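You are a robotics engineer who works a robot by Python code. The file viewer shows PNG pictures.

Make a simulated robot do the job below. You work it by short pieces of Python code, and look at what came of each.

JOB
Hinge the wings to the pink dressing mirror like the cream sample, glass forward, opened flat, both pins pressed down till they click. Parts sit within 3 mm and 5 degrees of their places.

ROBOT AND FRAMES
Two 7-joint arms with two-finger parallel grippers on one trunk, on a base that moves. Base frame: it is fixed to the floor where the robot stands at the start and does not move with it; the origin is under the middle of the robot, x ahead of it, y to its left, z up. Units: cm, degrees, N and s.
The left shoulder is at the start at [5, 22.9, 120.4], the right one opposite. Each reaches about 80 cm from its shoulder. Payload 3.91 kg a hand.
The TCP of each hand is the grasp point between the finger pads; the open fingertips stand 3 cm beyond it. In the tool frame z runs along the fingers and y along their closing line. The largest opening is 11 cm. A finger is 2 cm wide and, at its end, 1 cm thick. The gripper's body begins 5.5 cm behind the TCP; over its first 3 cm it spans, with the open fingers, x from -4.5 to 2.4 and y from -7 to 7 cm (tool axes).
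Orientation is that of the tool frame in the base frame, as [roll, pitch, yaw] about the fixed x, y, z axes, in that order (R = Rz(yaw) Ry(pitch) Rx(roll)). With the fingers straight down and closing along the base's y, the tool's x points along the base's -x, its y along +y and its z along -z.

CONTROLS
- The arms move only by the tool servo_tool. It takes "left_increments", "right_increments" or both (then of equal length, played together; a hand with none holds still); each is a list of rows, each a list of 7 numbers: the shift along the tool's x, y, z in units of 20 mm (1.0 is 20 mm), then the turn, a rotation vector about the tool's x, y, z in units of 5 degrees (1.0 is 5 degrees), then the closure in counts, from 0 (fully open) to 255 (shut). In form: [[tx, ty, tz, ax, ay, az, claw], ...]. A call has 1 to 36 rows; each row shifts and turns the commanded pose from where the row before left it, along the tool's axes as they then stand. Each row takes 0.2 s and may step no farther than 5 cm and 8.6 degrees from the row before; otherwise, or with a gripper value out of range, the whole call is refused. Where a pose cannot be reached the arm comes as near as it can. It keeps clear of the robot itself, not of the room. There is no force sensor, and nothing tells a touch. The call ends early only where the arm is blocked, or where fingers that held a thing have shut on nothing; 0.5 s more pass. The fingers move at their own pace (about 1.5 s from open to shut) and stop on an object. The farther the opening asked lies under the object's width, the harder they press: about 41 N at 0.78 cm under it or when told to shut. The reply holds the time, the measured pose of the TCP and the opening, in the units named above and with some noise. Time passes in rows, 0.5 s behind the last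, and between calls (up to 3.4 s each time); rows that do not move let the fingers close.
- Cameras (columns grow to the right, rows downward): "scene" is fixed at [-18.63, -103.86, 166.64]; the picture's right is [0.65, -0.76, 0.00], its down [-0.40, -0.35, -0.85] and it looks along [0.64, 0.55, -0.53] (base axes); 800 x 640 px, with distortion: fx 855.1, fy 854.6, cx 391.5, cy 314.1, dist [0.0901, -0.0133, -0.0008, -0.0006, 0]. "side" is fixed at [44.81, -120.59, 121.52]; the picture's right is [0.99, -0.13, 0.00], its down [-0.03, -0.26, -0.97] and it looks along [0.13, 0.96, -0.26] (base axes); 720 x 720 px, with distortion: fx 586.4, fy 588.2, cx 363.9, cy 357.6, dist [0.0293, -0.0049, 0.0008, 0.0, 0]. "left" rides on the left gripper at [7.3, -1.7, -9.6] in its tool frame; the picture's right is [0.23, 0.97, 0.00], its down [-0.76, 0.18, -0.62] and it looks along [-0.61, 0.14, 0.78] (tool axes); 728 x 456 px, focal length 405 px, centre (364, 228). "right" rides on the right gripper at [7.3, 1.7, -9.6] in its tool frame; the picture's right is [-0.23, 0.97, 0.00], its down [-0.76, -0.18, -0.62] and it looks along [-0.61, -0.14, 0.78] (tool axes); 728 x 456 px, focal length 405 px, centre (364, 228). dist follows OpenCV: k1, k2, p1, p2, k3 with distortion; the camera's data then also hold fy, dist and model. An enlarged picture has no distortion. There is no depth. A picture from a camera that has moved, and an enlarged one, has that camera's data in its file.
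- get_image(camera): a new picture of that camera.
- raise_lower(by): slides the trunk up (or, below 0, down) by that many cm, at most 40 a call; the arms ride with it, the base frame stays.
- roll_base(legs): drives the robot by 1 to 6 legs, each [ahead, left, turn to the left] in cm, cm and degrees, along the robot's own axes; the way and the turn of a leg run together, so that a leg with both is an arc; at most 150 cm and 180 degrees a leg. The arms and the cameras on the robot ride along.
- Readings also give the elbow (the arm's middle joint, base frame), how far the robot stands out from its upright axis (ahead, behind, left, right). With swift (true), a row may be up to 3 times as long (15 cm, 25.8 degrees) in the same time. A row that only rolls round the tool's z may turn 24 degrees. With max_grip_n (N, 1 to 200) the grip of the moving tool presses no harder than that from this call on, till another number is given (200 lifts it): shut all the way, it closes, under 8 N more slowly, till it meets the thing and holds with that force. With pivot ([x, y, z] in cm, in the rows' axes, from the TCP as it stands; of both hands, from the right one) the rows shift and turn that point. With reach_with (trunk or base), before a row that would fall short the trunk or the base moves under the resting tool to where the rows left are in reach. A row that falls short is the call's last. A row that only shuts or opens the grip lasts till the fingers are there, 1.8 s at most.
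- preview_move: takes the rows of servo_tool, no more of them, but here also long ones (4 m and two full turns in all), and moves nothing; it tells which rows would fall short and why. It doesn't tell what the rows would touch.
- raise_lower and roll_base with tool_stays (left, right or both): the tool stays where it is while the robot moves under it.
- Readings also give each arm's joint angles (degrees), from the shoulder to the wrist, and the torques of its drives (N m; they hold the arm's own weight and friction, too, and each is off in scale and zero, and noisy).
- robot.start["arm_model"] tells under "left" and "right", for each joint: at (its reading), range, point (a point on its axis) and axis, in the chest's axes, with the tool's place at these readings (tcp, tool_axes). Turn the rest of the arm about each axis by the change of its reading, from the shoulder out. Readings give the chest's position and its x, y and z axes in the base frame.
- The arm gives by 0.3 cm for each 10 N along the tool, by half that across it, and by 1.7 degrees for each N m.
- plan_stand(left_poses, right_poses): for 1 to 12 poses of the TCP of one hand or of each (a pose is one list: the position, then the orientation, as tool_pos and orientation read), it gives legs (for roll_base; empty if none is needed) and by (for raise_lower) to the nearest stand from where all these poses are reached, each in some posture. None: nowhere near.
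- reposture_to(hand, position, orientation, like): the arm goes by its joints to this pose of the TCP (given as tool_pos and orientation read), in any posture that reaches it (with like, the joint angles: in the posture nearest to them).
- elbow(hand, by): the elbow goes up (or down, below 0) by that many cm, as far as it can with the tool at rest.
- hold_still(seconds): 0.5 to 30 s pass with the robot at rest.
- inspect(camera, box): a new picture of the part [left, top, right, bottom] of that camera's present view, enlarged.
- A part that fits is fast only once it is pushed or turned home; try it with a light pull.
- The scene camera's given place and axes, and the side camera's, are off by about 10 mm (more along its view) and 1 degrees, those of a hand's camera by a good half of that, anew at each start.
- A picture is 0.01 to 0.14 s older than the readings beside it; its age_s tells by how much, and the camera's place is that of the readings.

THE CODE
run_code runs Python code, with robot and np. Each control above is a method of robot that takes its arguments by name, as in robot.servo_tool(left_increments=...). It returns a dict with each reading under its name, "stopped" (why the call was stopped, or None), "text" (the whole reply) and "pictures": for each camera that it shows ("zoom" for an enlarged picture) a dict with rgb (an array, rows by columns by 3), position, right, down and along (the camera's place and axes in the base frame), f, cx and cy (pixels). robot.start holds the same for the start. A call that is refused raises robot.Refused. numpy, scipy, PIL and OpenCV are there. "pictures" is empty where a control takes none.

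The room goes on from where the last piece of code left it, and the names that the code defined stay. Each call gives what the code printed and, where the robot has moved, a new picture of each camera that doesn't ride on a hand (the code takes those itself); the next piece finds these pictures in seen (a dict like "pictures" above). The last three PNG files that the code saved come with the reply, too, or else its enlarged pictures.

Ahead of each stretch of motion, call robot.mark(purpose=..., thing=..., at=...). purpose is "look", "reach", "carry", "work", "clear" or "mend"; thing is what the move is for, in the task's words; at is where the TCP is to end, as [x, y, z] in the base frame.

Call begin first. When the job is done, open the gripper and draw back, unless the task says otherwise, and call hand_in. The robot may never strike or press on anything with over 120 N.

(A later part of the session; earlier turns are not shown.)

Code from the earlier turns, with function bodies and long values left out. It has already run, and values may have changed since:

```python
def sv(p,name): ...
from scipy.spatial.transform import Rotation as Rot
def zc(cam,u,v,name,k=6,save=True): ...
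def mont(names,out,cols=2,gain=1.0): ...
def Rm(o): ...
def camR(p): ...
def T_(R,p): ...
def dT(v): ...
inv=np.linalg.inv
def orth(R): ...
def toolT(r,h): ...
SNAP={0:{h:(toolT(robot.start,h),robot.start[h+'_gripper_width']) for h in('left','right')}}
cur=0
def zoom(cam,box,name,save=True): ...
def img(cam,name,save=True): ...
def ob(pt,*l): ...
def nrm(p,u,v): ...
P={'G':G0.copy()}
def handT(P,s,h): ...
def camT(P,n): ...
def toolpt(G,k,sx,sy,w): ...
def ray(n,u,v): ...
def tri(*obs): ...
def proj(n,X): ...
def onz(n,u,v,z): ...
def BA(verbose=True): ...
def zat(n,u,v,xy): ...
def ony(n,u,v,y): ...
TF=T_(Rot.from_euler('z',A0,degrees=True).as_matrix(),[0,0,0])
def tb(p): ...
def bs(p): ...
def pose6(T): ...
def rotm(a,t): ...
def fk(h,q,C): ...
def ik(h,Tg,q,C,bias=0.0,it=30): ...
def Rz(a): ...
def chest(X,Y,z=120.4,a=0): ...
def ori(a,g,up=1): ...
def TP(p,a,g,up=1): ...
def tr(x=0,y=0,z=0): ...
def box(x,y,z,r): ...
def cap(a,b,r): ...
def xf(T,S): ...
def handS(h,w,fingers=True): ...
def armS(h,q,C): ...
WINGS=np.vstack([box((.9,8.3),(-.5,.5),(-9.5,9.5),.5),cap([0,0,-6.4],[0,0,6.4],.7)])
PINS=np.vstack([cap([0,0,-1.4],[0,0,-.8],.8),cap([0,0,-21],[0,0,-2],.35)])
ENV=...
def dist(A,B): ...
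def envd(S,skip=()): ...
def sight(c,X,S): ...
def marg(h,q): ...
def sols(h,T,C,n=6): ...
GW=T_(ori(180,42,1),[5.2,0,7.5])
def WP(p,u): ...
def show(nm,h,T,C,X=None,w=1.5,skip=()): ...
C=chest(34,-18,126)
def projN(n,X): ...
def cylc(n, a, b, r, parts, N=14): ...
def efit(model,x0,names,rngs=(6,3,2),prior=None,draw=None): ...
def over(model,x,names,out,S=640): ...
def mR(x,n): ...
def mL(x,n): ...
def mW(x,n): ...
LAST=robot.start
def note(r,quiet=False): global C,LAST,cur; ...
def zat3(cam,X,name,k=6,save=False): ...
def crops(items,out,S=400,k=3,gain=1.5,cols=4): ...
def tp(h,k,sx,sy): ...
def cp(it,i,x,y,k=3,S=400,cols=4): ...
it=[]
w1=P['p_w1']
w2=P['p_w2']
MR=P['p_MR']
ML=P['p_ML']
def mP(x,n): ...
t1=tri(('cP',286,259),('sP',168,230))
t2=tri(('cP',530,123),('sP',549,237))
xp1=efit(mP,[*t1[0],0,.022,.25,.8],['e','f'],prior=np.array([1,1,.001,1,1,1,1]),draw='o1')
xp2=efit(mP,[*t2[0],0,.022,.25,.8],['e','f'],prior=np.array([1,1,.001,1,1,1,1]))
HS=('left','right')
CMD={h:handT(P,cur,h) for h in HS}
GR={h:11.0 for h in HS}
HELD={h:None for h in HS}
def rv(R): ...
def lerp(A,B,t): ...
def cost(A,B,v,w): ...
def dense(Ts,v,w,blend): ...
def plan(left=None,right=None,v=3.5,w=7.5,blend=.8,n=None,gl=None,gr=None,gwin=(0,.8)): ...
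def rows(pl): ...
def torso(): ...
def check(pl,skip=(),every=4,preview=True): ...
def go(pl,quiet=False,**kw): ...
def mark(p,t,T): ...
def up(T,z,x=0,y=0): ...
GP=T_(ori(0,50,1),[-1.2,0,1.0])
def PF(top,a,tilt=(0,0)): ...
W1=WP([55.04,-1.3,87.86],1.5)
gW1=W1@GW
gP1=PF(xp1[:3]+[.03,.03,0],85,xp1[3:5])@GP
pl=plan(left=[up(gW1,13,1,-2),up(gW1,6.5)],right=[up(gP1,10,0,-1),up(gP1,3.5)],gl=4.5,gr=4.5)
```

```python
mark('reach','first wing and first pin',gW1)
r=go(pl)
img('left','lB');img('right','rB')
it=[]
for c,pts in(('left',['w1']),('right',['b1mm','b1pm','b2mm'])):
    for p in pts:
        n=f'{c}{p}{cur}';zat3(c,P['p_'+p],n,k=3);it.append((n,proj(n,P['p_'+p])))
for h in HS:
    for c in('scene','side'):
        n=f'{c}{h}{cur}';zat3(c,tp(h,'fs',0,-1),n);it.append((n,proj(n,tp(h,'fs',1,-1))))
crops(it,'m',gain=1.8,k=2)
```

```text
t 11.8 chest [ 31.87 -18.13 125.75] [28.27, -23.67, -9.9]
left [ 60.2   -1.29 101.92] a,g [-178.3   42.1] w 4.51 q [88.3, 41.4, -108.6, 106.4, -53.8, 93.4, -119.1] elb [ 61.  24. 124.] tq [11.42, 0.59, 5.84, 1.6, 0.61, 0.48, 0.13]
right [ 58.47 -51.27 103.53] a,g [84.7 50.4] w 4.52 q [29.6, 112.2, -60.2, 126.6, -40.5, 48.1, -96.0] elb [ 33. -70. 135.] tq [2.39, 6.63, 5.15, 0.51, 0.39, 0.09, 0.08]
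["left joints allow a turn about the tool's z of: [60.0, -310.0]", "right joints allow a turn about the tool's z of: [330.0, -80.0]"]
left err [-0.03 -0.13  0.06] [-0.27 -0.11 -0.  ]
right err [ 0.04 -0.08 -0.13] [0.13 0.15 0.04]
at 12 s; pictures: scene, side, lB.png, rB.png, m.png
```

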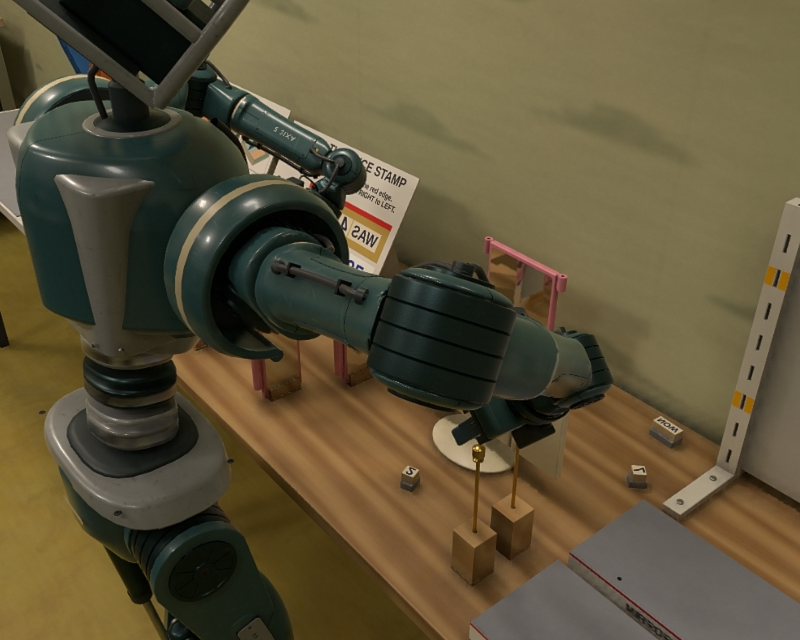

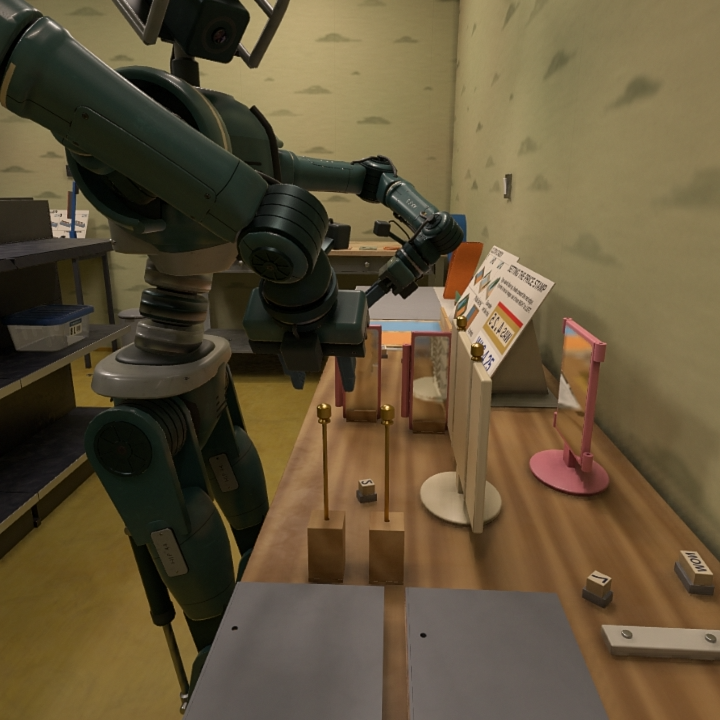

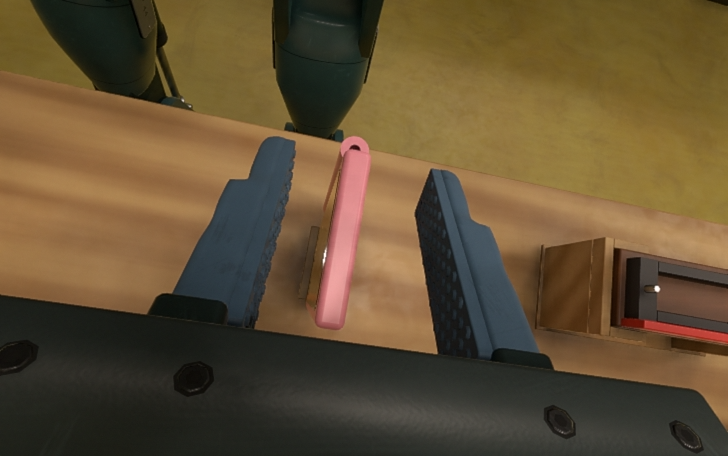

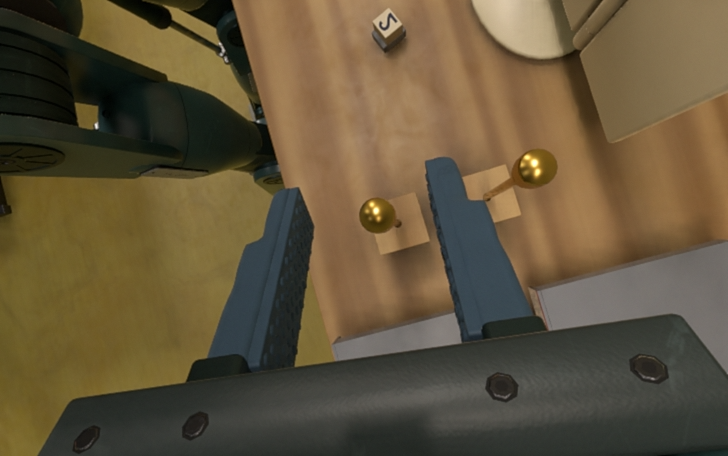

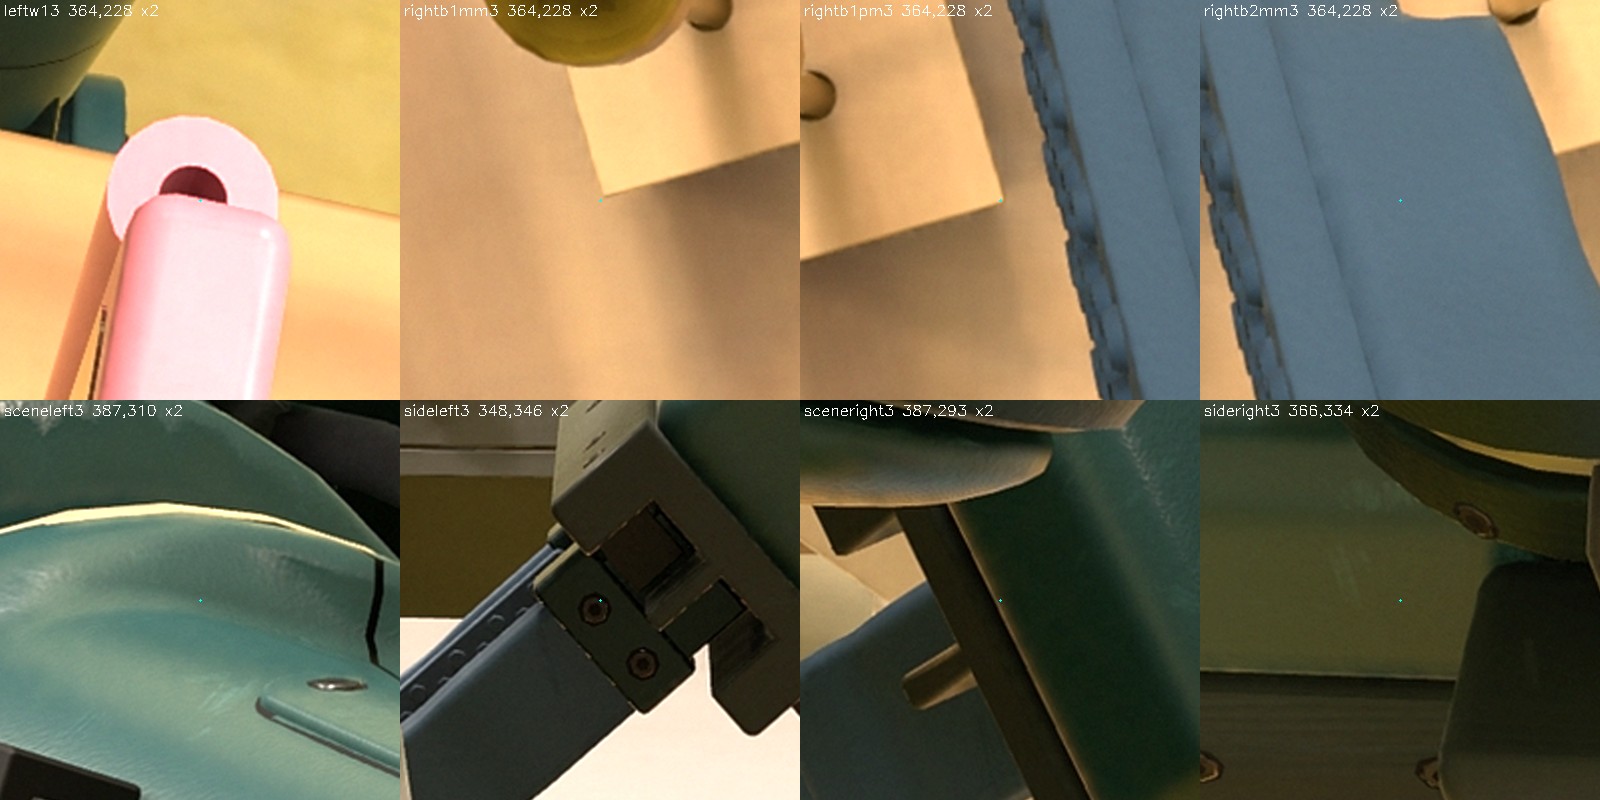

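```python
ob('w1',cp(it,0,193,199,2));ob('b1mm',cp(it,1,604,197,2));ob('b1pm',cp(it,2,1003,201,2))
ob(('left','fs',1,-1),cp(it,5,594,609,2));ob(('left','fs',-1,-1),cp(it,5,643,664,2))
hp=onz('rB',378,215.5,98.6);print('pin1 head',hp,xp1[:3],'pin2',onz('rB',536,168,98.6),xp2[:3])
e1=tb(onz('lB',355,151,97.3));e2=tb(onz('lB',330,327,97.3));print('wing top',e1,e2,np.degrees(np.arctan2(*(e2-e1)[1::-1])))
gP1=PF(np.r_[(hp[:2]+xp1[:2])/2,xp1[2]],85,xp1[3:5])@GP
pl=plan(left=[gW1],right=[up(gP1,.08)],gl=2.8,gr=3.0,v=2)
check(pl,skip=['w1','p1'],preview=False)
r=go(pl)
img('left','lB',False);img('right','rB',False);mont(['lB','rB'],'m')
zat3('side',xp1[:3],'z1');zat3('scene',xp1[:3],'z2');mont(['z1','z2'],'m2',gain=1.5)
```

```text
pin1 head [ 48.53 -59.92  98.6 ] [ 48.42066244 -59.86660248  99.148     ] pin2 [ 55.37 -61.07  98.6 ] [ 55.33084408 -61.04045124  99.135     ]
wing top [56.03054497 -1.49426581 97.3       ] [63.34502329 -1.17597826 97.3       ] 2.491638543309268
0 left [  87.   41. -108.  106.  -55.   93. -119.] ('w2', 5.6) right [ 30. 112. -61. 127. -41.  48. -96.] ('p2', 3.8) hh 34.8
4 left [  78.   39. -107.  100.  -62.   92. -122.] ('w2', 2.0) right [ 28. 108. -64. 125. -44.  45. -97.] ('p2', 3.5) hh 34.8
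5 rows {('left', 'w2'): (2.0, 4), ('left', 'torso'): (12.3, 0), ('left', 'marg'): (21.6, 0), ('left', '-ik'): (-0.0, 4), ('right', 'p2'): (3.5, 2), ('right', 'torso'): (21.7, 0), ('right', 'marg'): (17.4, 0), ('right', '-ik'): (-0.0, 4), 'hh': (34.8, 0)}
t 13.3 chest [ 31.68 -18.14 125.78] [28.27, -23.67, -9.9]
left [60.23 -1.09 95.43] a,g [-178.4   41.9] w 2.78 q [81.5, 38.4, -112.0, 100.4, -59.4, 88.7, -123.9] elb [ 61.  23. 121.] tq [11.21, 0.62, 5.31, 1.82, 0.46, 0.44, 0.09]
right [ 58.5  -51.2  100.25] a,g [84.6 50.5] w 3.02 q [27.1, 107.8, -62.7, 124.4, -43.6, 44.4, -97.3] elb [ 35. -71. 133.] tq [2.6, 6.6, 4.8, 0.98, 0.4, 0.11, 0.09]
["left joints allow a turn about the tool's z of: [50.0, -310.0]", "right joints allow a turn about the tool's z of: [340.0, -80.0]"]
left err [-0.01  0.07  0.07] [-0.14  0.1  -0.05]
right err [0.03 0.05 0.01] [ 0.03  0.16 -0.06]
at 13 s; pictures: scene, side, m.png, m2.png
```

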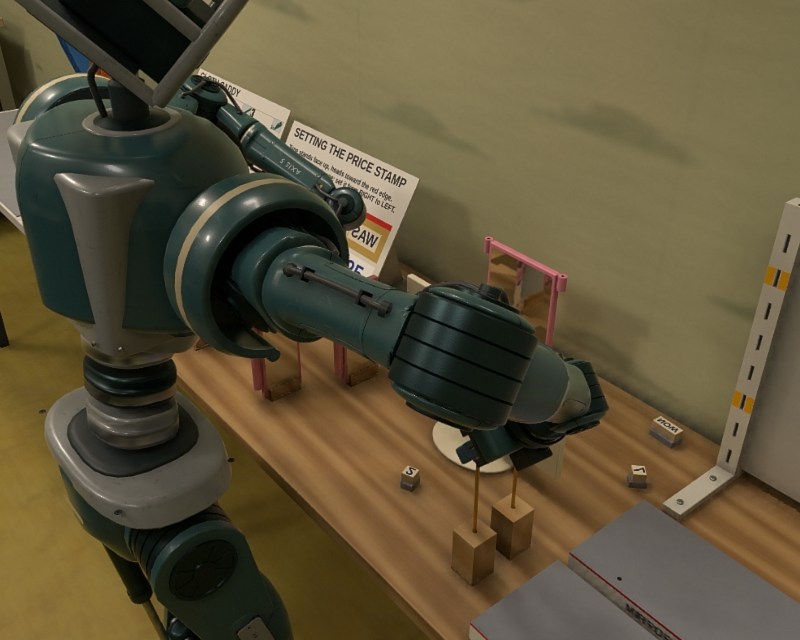

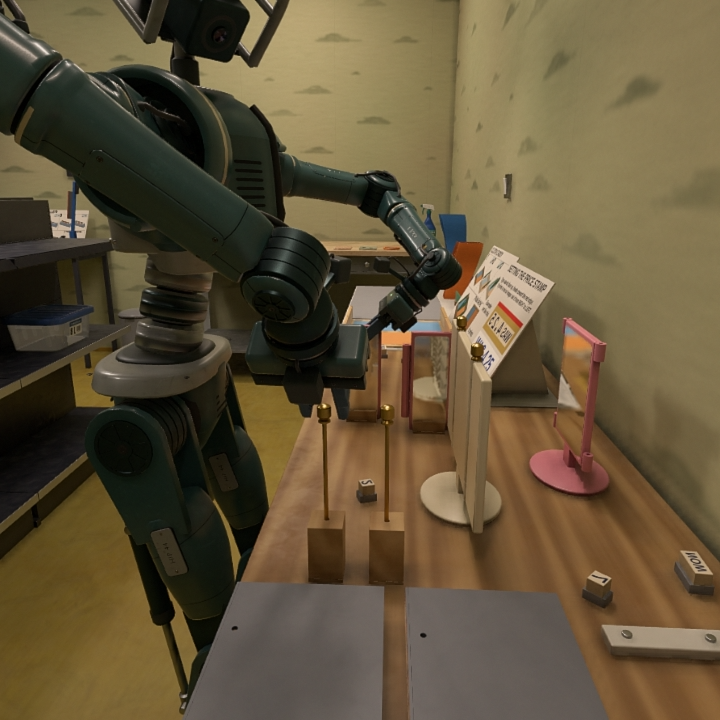

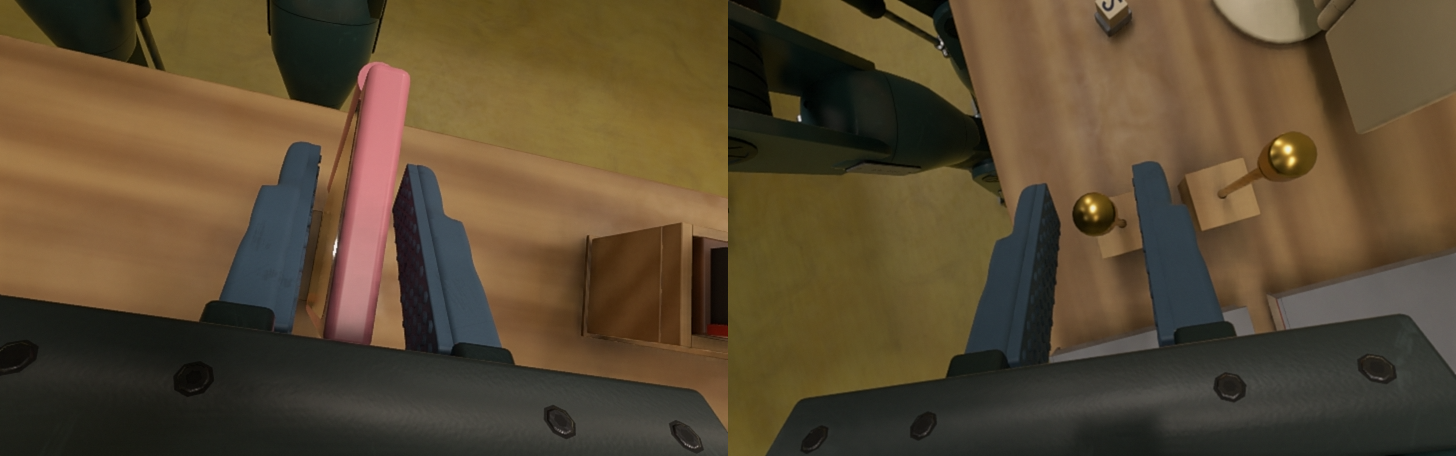

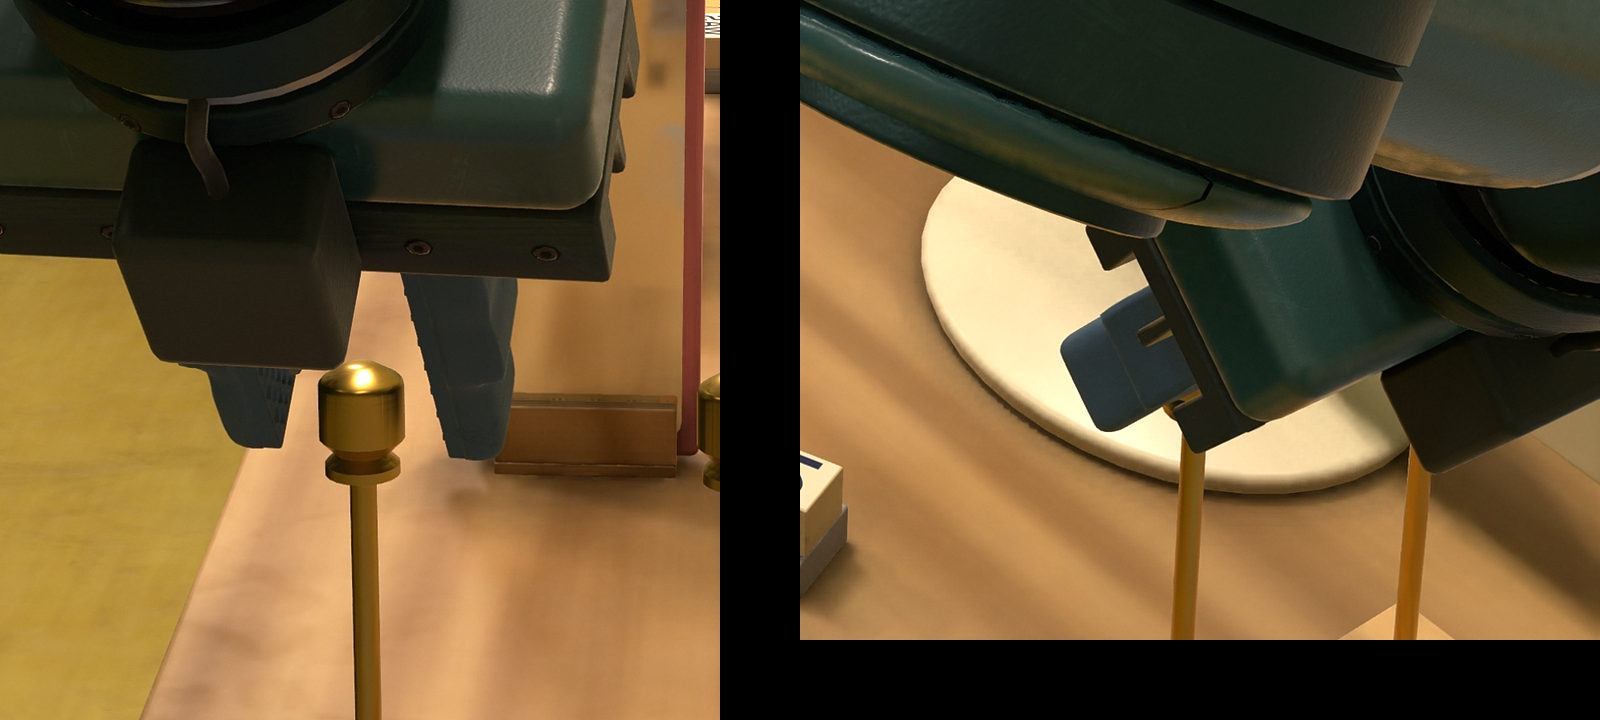

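```python
r=go({h:[(CMD[h],0.0)] for h in HS})
img('left','lB',False);img('right','rB',False);mont(['lB','rB'],'m')
zat3('side',xp1[:3]-[0,0,7],'z1',k=3.5);zat3('scene',xp1[:3]-[0,0,7],'z2',k=5);mont(['z1','z2'],'m2',gain=1.5)
HELD['left']=(inv(GW),WINGS);HELD['right']=(inv(GP),PINS)
ENV0=dict(ENV);ENV.pop('w1');ENV.pop('p1')
mr,ml=tb(MR),tb(ML)
UW=178
preW=WP([mr[0]-.3,mr[1]-3.0,92.24],UW)@GW
Lp=[up(gW1,5),WP([61,1,104],25)@GW,WP([76,-8,116],95)@GW,WP([mr[0]-1,mr[1]-3.2,115],UW-3)@GW,up(preW,8),preW]
ax=np.array([xp1[3],xp1[4],1])
preP=PF(MR+[0,0,23],85)@GP
Rp=[T_(CMD['right'][:3,:3],CMD['right'][:3,3]+ax*9.5),PF(bs([62,-56,118]),85)@GP,PF(bs([78,-53,126]),85)@GP,up(preP,1,-4,-12)]
pl=plan(left=Lp,right=Rp)
check(pl,every=3,preview=False)
```

```text
t 14.0 chest [ 31.68 -18.14 125.78] [28.27, -23.67, -9.9]
left [60.23 -1.1  95.42] a,g [-178.4   41.9] w 1.16 q [81.4, 38.3, -112.0, 100.4, -59.4, 88.7, -123.9] elb [ 61.  23. 121.] tq [11.74, 0.83, 5.29, 1.96, 0.63, 0.52, 0.09]
right [ 58.5  -51.21 100.24] a,g [84.6 50.5] w 1.42 q [27.0, 107.8, -62.7, 124.4, -43.6, 44.3, -97.3] elb [ 35. -71. 133.] tq [2.8, 6.77, 5.0, 1.27, 0.48, 0.09, 0.06]
["left joints allow a turn about the tool's z of: [50.0, -310.0]", "right joints allow a turn about the tool's z of: [340.0, -80.0]"]
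left err [-0.01  0.06  0.06] [-0.14  0.1  -0.05]
right err [0.04 0.04 0.  ] [ 0.03  0.16 -0.06]
0 left [  82.   39. -111.  101.  -59.   90. -123.] ('w2', 2.9) right [ 28. 109. -62. 125. -43.  45. -97.] ('p2', 4.6) hh 34.8
3 left [  92.   48. -106.  103.  -48.   96. -116.] ('w2', 6.9) right [ 32. 114. -58. 128. -39.  51. -94.] ('p2', 5.8) hh 34.8
6 left [  98.   55. -101.   99.  -39.   97. -103.] ('w2', 6.9) right [ 37. 118. -54. 126. -35.  59. -91.] ('p2', 5.4) hh 34.8
9 left [ 99.  58. -95. 100. -37.  86. -84.] ('w2', 4.1) right [ 39. 118. -48. 119. -32.  70. -89.] ('p2', 5.0) hh 34.8
12 left [103.  60. -92. 103. -40.  73. -64.] ('w2', 6.2) right [ 37. 114. -38. 110. -32.  79. -85.] ('p2', 5.1) hh 34.8
15 left [108.  58. -93. 108. -52.  58. -35.] ('sample', 8.0) right [ 25. 103. -16. 102. -38.  86. -75.] ('p2', 4.4) hh 34.8
18 left [ 115.   43. -101.  111.  -80.   42.   12.] ('sample', 5.9) right [ -9. 108.  15.  93. -33.  84. -77.] ('sample', 6.4) hh 34.8
21 left [ 117.   21. -103.  102. -106.   50.   58.] ('sample', 5.5) right [-23. 119.  22.  83. -23.  84. -82.] ('sample', 4.9) hh 27.4
24 left [ 115.   -4. -102.   78. -110.   66.   78.] ('mirror', 4.9) right [-33. 128.  28.  75. -18.  83. -84.] ('sample', 5.5) hh 14.1
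27 left [ 105.  -15. -107.   66. -118.   69.   87.] ('mirror', 1.6) right [-42. 134.  34.  67. -15.  81. -83.] ('rack', 7.7) hh 7.9
30 left [  91.  -17. -112.   61. -129.   65.   93.] ('mirror', 1.5) right [-51. 141.  41.  58. -14.  82. -82.] ('rack', 6.5) hh 5.7
32 left [  85.  -18. -113.   57. -134.   64.   94.] ('mirror', 1.5) right [-55. 144.  45.  53. -15.  83. -81.] ('rack', 6.5) hh 5.8
33 rows {('left', 'w2'): (2.9, 0), ('left', 'torso'): (12.8, 1), ('left', 'marg'): (4.7, 32), ('left', '-ik'): (-0.0, 32), ('right', 'p2'): (4.3, 14), ('right', 'torso'): (21.0, 5), ('right', 'marg'): (2.7, 32), ('right', '-ik'): (-0.0, 32), 'hh': (5.7, 30), ('left', 'sample'): (5.3, 19), ('right', 'sample'): (4.9, 21), ('left', 'mirror'): (1.5, 29), ('right', 'rack'): (6.5, 30)}
at 14 s; pictures: scene, side, m.png, m2.png
```

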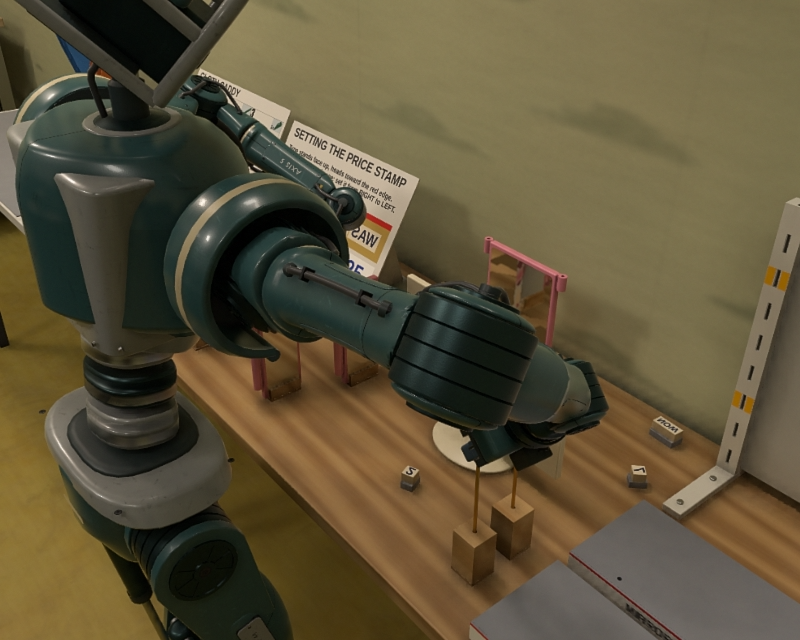

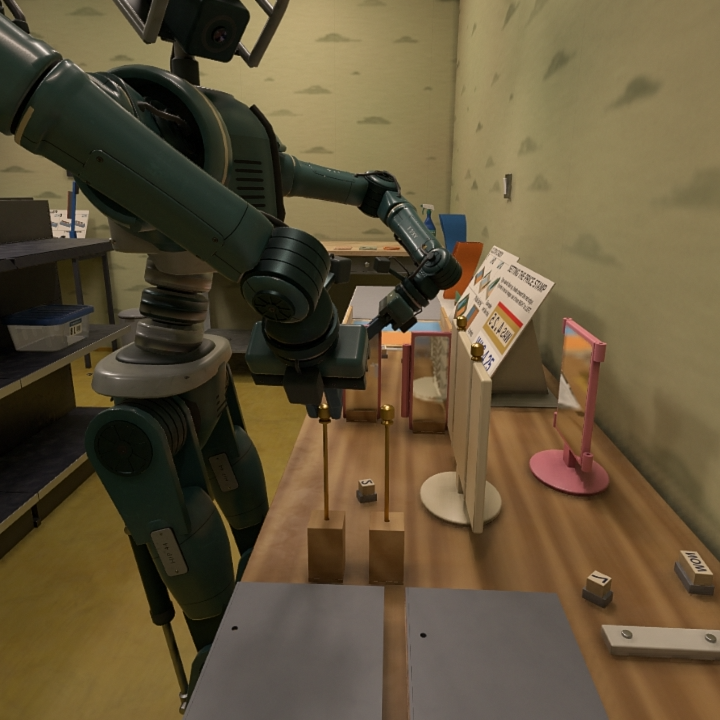

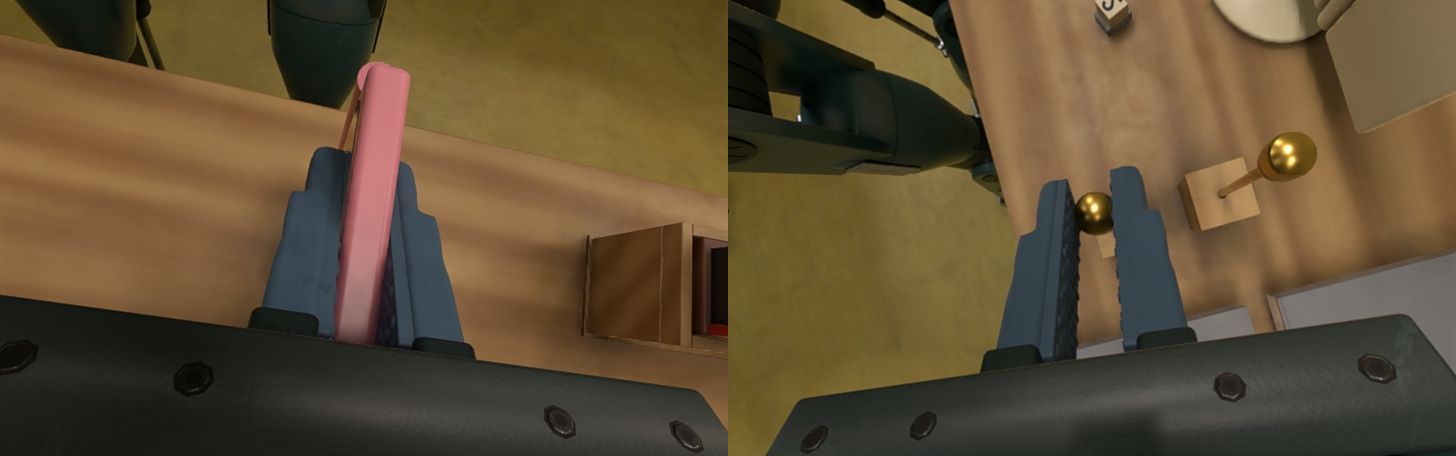

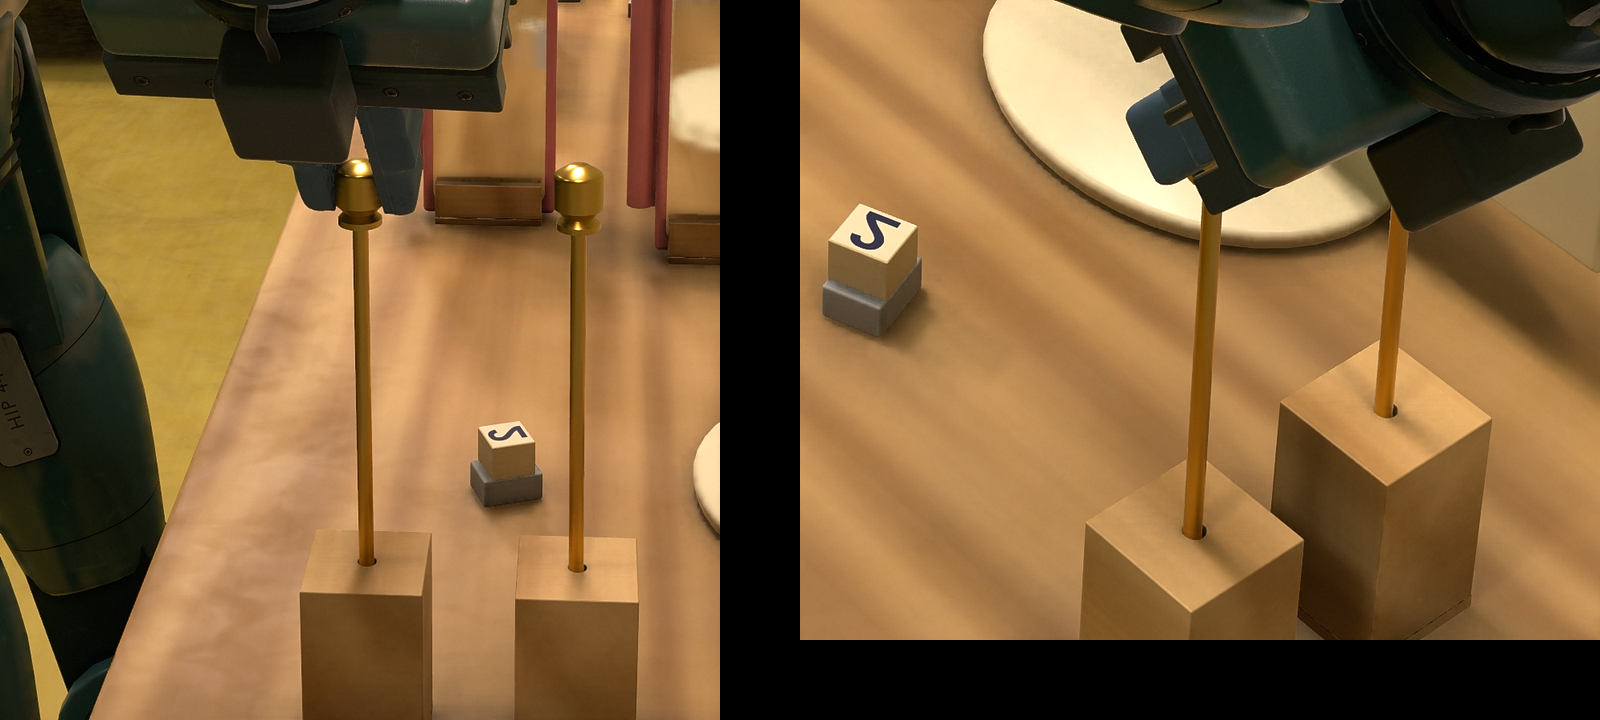

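```python
def prev(h,Ts):
    A=CMD[h];R=[]
    for B in Ts:
        d=inv(A)@B;R.append([float(x) for x in[*(d[:3,3]/2),*(rv(d[:3,:3])/5),255*(1-GR[h]/11)]]);A=B
    return robot.preview_move(**{h+'_increments':R})['text']
far=PF(ML+[0,0,23],45)@GP
print(prev('right',Rp+[preP,up(preP,-21)]))
print(prev('right',Rp+[preP,far]))
print(prev('left',Lp+[up(preW,0,.3,3)]))
def sim(h,Ts,q=None,T0=None,bias=.02,show=True):
    q=np.array(LAST[h+'_joint angles']) if q is None else q;A=CMD[h] if T0 is None else T0;m=99;tot=0
    for B in Ts:
        n=int(cost(A,B,2,4))+1
        for t in np.arange(1,n+1)/n:
            q2,e=ik(h,lerp(A,B,t),q,C,bias=bias,it=12);tot+=np.linalg.norm(q2-q);q=q2;m=min(m,marg(h,q) if e<.1 else -e)
        A=B
        if show:print('  ',q.round(0),round(e,2),tb(fk(h,q,C)[1][3]).round(0))
    return q,m,tot
sim('right',Rp+[preP],bias=0)
Rp2=[Rp[0],PF(bs([70,-56,110]),85)@GP,PF(bs([78,-55,126]),85)@GP,preP]
sim('right',Rp2,bias=0);print(prev('right',Rp2+[far]))
Rp3=[Rp[0],PF(bs([59,-46,128]),85)@GP,PF(bs([78,-46,128]),85)@GP,preP]
sim('right',Rp3,bias=0);print(prev('right',Rp3+[far]))
```

```text
every row is in reach
every row is in reach
every row is in reach
   [ 34. 119. -54. 129. -35.  56. -92.] 0.0 [ 31. -69. 138.]
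   [ 35. 118. -39. 111. -29.  78. -90.] 0.0 [ 31. -69. 138.]
   [-26. 123.  23.  78. -20.  84. -84.] 0.0 [ 47. -66. 141.]
   [-54. 145.  42.  53. -13.  83. -82.] 0.0 [ 59. -57. 140.]
   [-66. 147.  71.  47. -33.  80. -66.] 8.4 [ 62. -56. 136.]
   [ 34. 119. -54. 129. -35.  56. -92.] 0.0 [ 31. -69. 138.]
   [ 27.  92. -29.  99. -49.  79. -81.] 0.0 [ 39. -72. 127.]
   [ 79.  64. -42.  75. -64. 111. -60.] 0.0 [ 52. -68. 125.]
   [ 88.  17. -38.  44. -95. 102. -57.] 0.0 [ 67. -49. 126.]
every row is in reach
   [ 34. 119. -54. 129. -35.  56. -92.] 0.0 [ 31. -69. 138.]
   [ 36. 125. -18. 122. -17.  78. -71.] 0.0 [ 29. -67. 141.]
   [-23. 131.  20.  86. -12.  76. -80.] 0.0 [ 47. -64. 145.]
   [-66. 147.  71.  47. -33.  80. -66.] 8.4 [ 62. -56. 136.]
every row is in reach
at 14 s; pictures: scene, side
```

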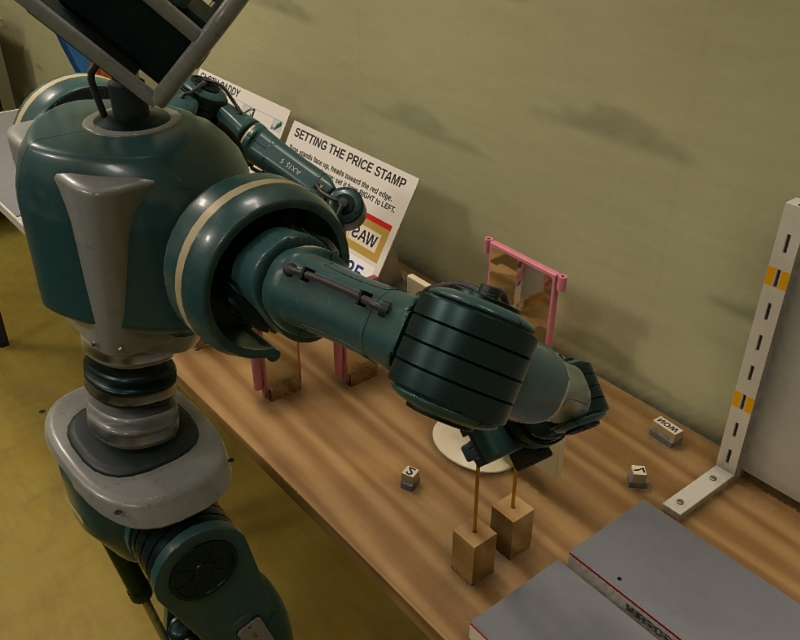

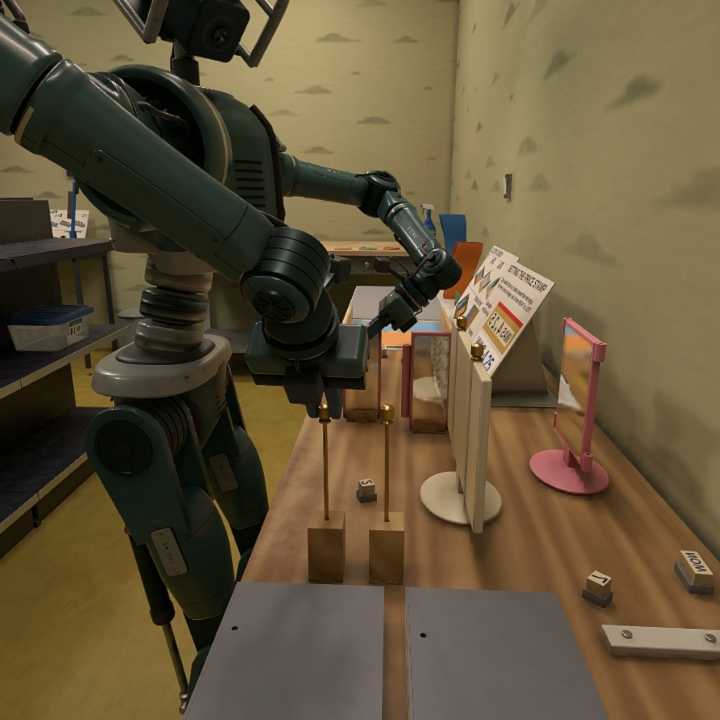

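```python
print('rack top',tb(zat('scene0',792,200,onz('cX',585,192,79.3))))
Rp=[Rp[0],PF(bs([62,-55.5,109]),85)@GP,PF(bs([73,-56,109]),85)@GP,PF(bs([83,-54,121]),85)@GP,up(preP,1,-2,-14),up(preP,0.5,0,-2)]
Lp=[up(gW1,6),WP([60,2,105],22)@GW,WP([76,-8,116.5],95)@GW,WP([mr[0]-1,mr[1]-3.2,115],UW-3)@GW,up(preW,8),preW]
pl=plan(left=Lp,right=Rp,blend=.6)
_ik=ik
check(pl,every=3)
for k in range(8):print(tb(pl['left'][k][0][:3,3]).round(2),tb(pl['right'][k][0][:3,3]).round(2))
```

```text
rack top [100.95611224 -58.74591562 122.45      ]
0 left [  82.   39. -111.  101.  -59.   90. -123.] ('w2', 2.9) right [ 28. 109. -62. 125. -43.  45. -97.] ('p2', 4.6) hh 34.8
3 left [  92.   47. -106.  105.  -49.   97. -116.] ('w2', 7.0) right [ 33. 115. -57. 128. -38.  52. -94.] ('p2', 5.8) hh 34.8
6 left [ 100.   55. -103.  100.  -39.  100. -106.] ('w2', 8.6) right [ 35. 114. -53. 119. -36.  63. -94.] ('p2', 4.8) hh 34.8
9 left [100.  58. -96. 100. -36.  90. -88.] ('w2', 5.4) right [ 32. 102. -43. 106. -41.  71. -88.] ('p2', 4.7) hh 34.8
12 left [103.  60. -93. 102. -38.  77. -69.] ('w2', 6.2) right [ 34.  84. -31.  94. -56.  84. -77.] ('sample', 7.7) hh 34.8
15 left [107.  60. -92. 106. -46.  63. -44.] ('w2', 9.3) right [ 52.  72. -34.  85. -64.  96. -70.] ('sample', 6.2) hh 34.8
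18 left [113.  48. -98. 111. -71.  45.  -2.] ('sample', 6.3) right [ 71.  64. -45.  74. -66. 102. -67.] ('sample', 6.8) hh 34.8
21 left [ 118.   28. -104.  106. -101.   46.   48.] ('sample', 5.8) right [ 85.  56. -56.  63. -66. 104. -67.] ('rack', 6.6) hh 27.0
24 left [ 116.    4. -103.   87. -110.   61.   75.] ('mirror', 5.7) right [ 93.  46. -63.  52. -66. 102. -67.] ('rack', 3.6) hh 16.3
27 left [ 108.  -14. -105.   66. -114.   69.   84.] ('mirror', 2.4) right [ 99.  35. -69.  41. -66. 101. -69.] ('rack', 4.7) hh 7.3
30 left [  96.  -16. -110.   63. -125.   67.   92.] ('mirror', 1.5) right [ 98.  30. -70.  43. -65.  96. -63.] ('mirror', 6.2) hh 2.5
33 left [  85.  -18. -113.   57. -134.   64.   95.] ('mirror', 1.5) right [ 99.  25. -72.  42. -64.  92. -61.] ('mirror', 2.6) hh 2.7
34 rows {('left', 'w2'): (2.9, 0), ('left', 'torso'): (12.5, 3), ('left', 'marg'): (4.7, 33), ('left', '-ik'): (-0.0, 33), ('right', 'p2'): (4.6, 0), ('right', 'torso'): (21.1, 4), ('right', 'marg'): (11.0, 20), ('right', '-ik'): (-0.0, 33), 'hh': (1.1, 31), ('right', 'sample'): (6.1, 16), ('left', 'sample'): (5.5, 20), ('right', 'rack'): (3.5, 25), ('left', 'mirror'): (1.5, 30), ('right', 'mirror'): (2.6, 33)}
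every row is in reach
[60.24 -1.16 96.74] [ 58.46 -51.23 101.07]
[60.25 -1.15 99.5 ] [ 58.45 -51.22 102.73]
[ 60.85  -0.48 102.8 ] [ 58.43 -51.2  104.8 ]
[ 62.05   0.85 105.75] [ 58.42 -51.18 106.87]
[ 63.25   2.2  108.69] [ 58.61 -51.48 108.88]
[ 64.51   3.47 111.64] [ 59.55 -52.97 109.81]
[ 65.73   3.38 113.47] [ 60.65 -54.72 109.91]
[ 66.81   2.69 114.64] [ 62.11 -56.17 109.97]
at 14 s; pictures: scene, side
```

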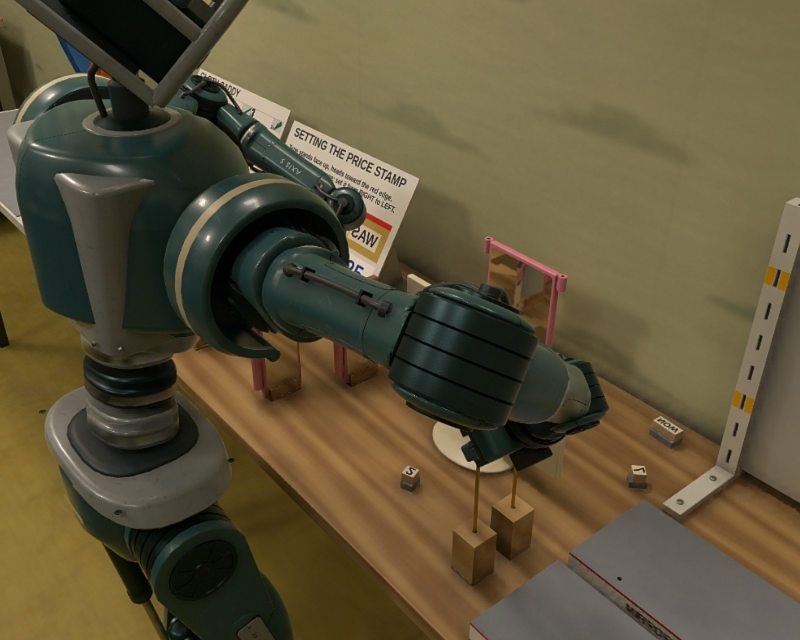

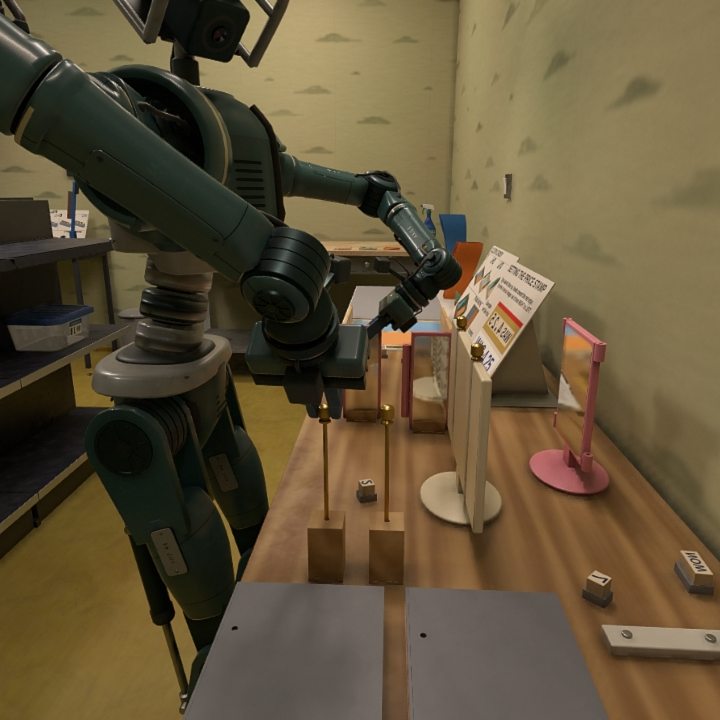

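```python
ENV['rack']=xf(TF,box((99,104),(-100,-58),(78,123),2))
UW=180
preW=WP([mr[0]-.3,mr[1]-2.8,92.24],UW)@GW
Rp=Rp[:4]+[up(preP,.5,-3,-14),up(preP,0,0,-6)]
Lp=Lp[:3]+[WP([mr[0]-1,mr[1]-3.1,115],UW-3)@GW,up(preW,8),preW]
pl=plan(left=Lp,right=Rp,blend=.6,n=36)
check(pl,every=40)
mark('carry','first wing to the right hinge, first pin with it',preW)
r=go(pl)
zat3('side',MR-[0,3,8],'z1',k=3.5);zat3('scene',MR-[0,3,3],'z2',k=5);mont(['z1','z2'],'m2',gain=1.3)
img('left','lB',False);img('right','rB',False);mont(['lB','rB'],'m')
```

```text
0 left [  82.   39. -111.  101.  -59.   90. -123.] ('w2', 2.8) right [ 28. 109. -62. 125. -43.  45. -97.] ('p2', 4.6) hh 34.8
35 left [  85.  -19. -113.   56. -134.   65.   95.] ('mirror', 1.3) right [ 99.  28. -73.  40. -63.  95. -65.] ('mirror', 5.4) hh 3.5
36 rows {('left', 'w2'): (2.8, 0), ('left', 'torso'): (12.5, 3), ('left', 'marg'): (3.8, 35), ('left', '-ik'): (-0.0, 35), ('right', 'p2'): (4.6, 0), ('right', 'torso'): (21.0, 4), ('right', 'marg'): (11.5, 23), ('right', '-ik'): (-0.0, 35), 'hh': (3.4, 34), ('right', 'sample'): (6.1, 18), ('left', 'sample'): (5.4, 24), ('left', 'mirror'): (1.3, 32), ('right', 'rack'): (9.4, 26), ('right', 'wall'): (8.1, 32), ('right', 'mirror'): (5.4, 35)}
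every row is in reach
t 21.7 chest [ 31.7  -18.16 125.75] [28.27, -23.67, -9.9]
left [ 88.8  -33.6   99.78] a,g [ 0.1 42.1] w 1.15 q [87.5, -20.1, -116.7, 56.6, -130.0, 63.4, 97.6] elb [ 65.  -7. 124.] tq [14.94, 0.48, 5.04, -0.99, -0.7, 0.34, 0.06]
right [ 94.13 -37.69 125.68] a,g [85.4 49.7] w 1.43 q [91.2, 25.7, -49.8, 41.6, -82.6, 101.5, -62.1] elb [ 66. -52. 128.] tq [18.6, 0.55, 4.39, 3.73, 0.75, -0.19, 0.05]
["left joints allow a turn about the tool's z of: [270.0, -90.0]", "right joints allow a turn about the tool's z of: [230.0, -110.0]"]
left err [-0.04 -0.24  0.04] [-0.2   0.1   0.28]
right err [-0.1   0.07 -0.05] [0.31 0.13 0.23]
at 22 s; pictures: scene, side, m2.png, m.png
```

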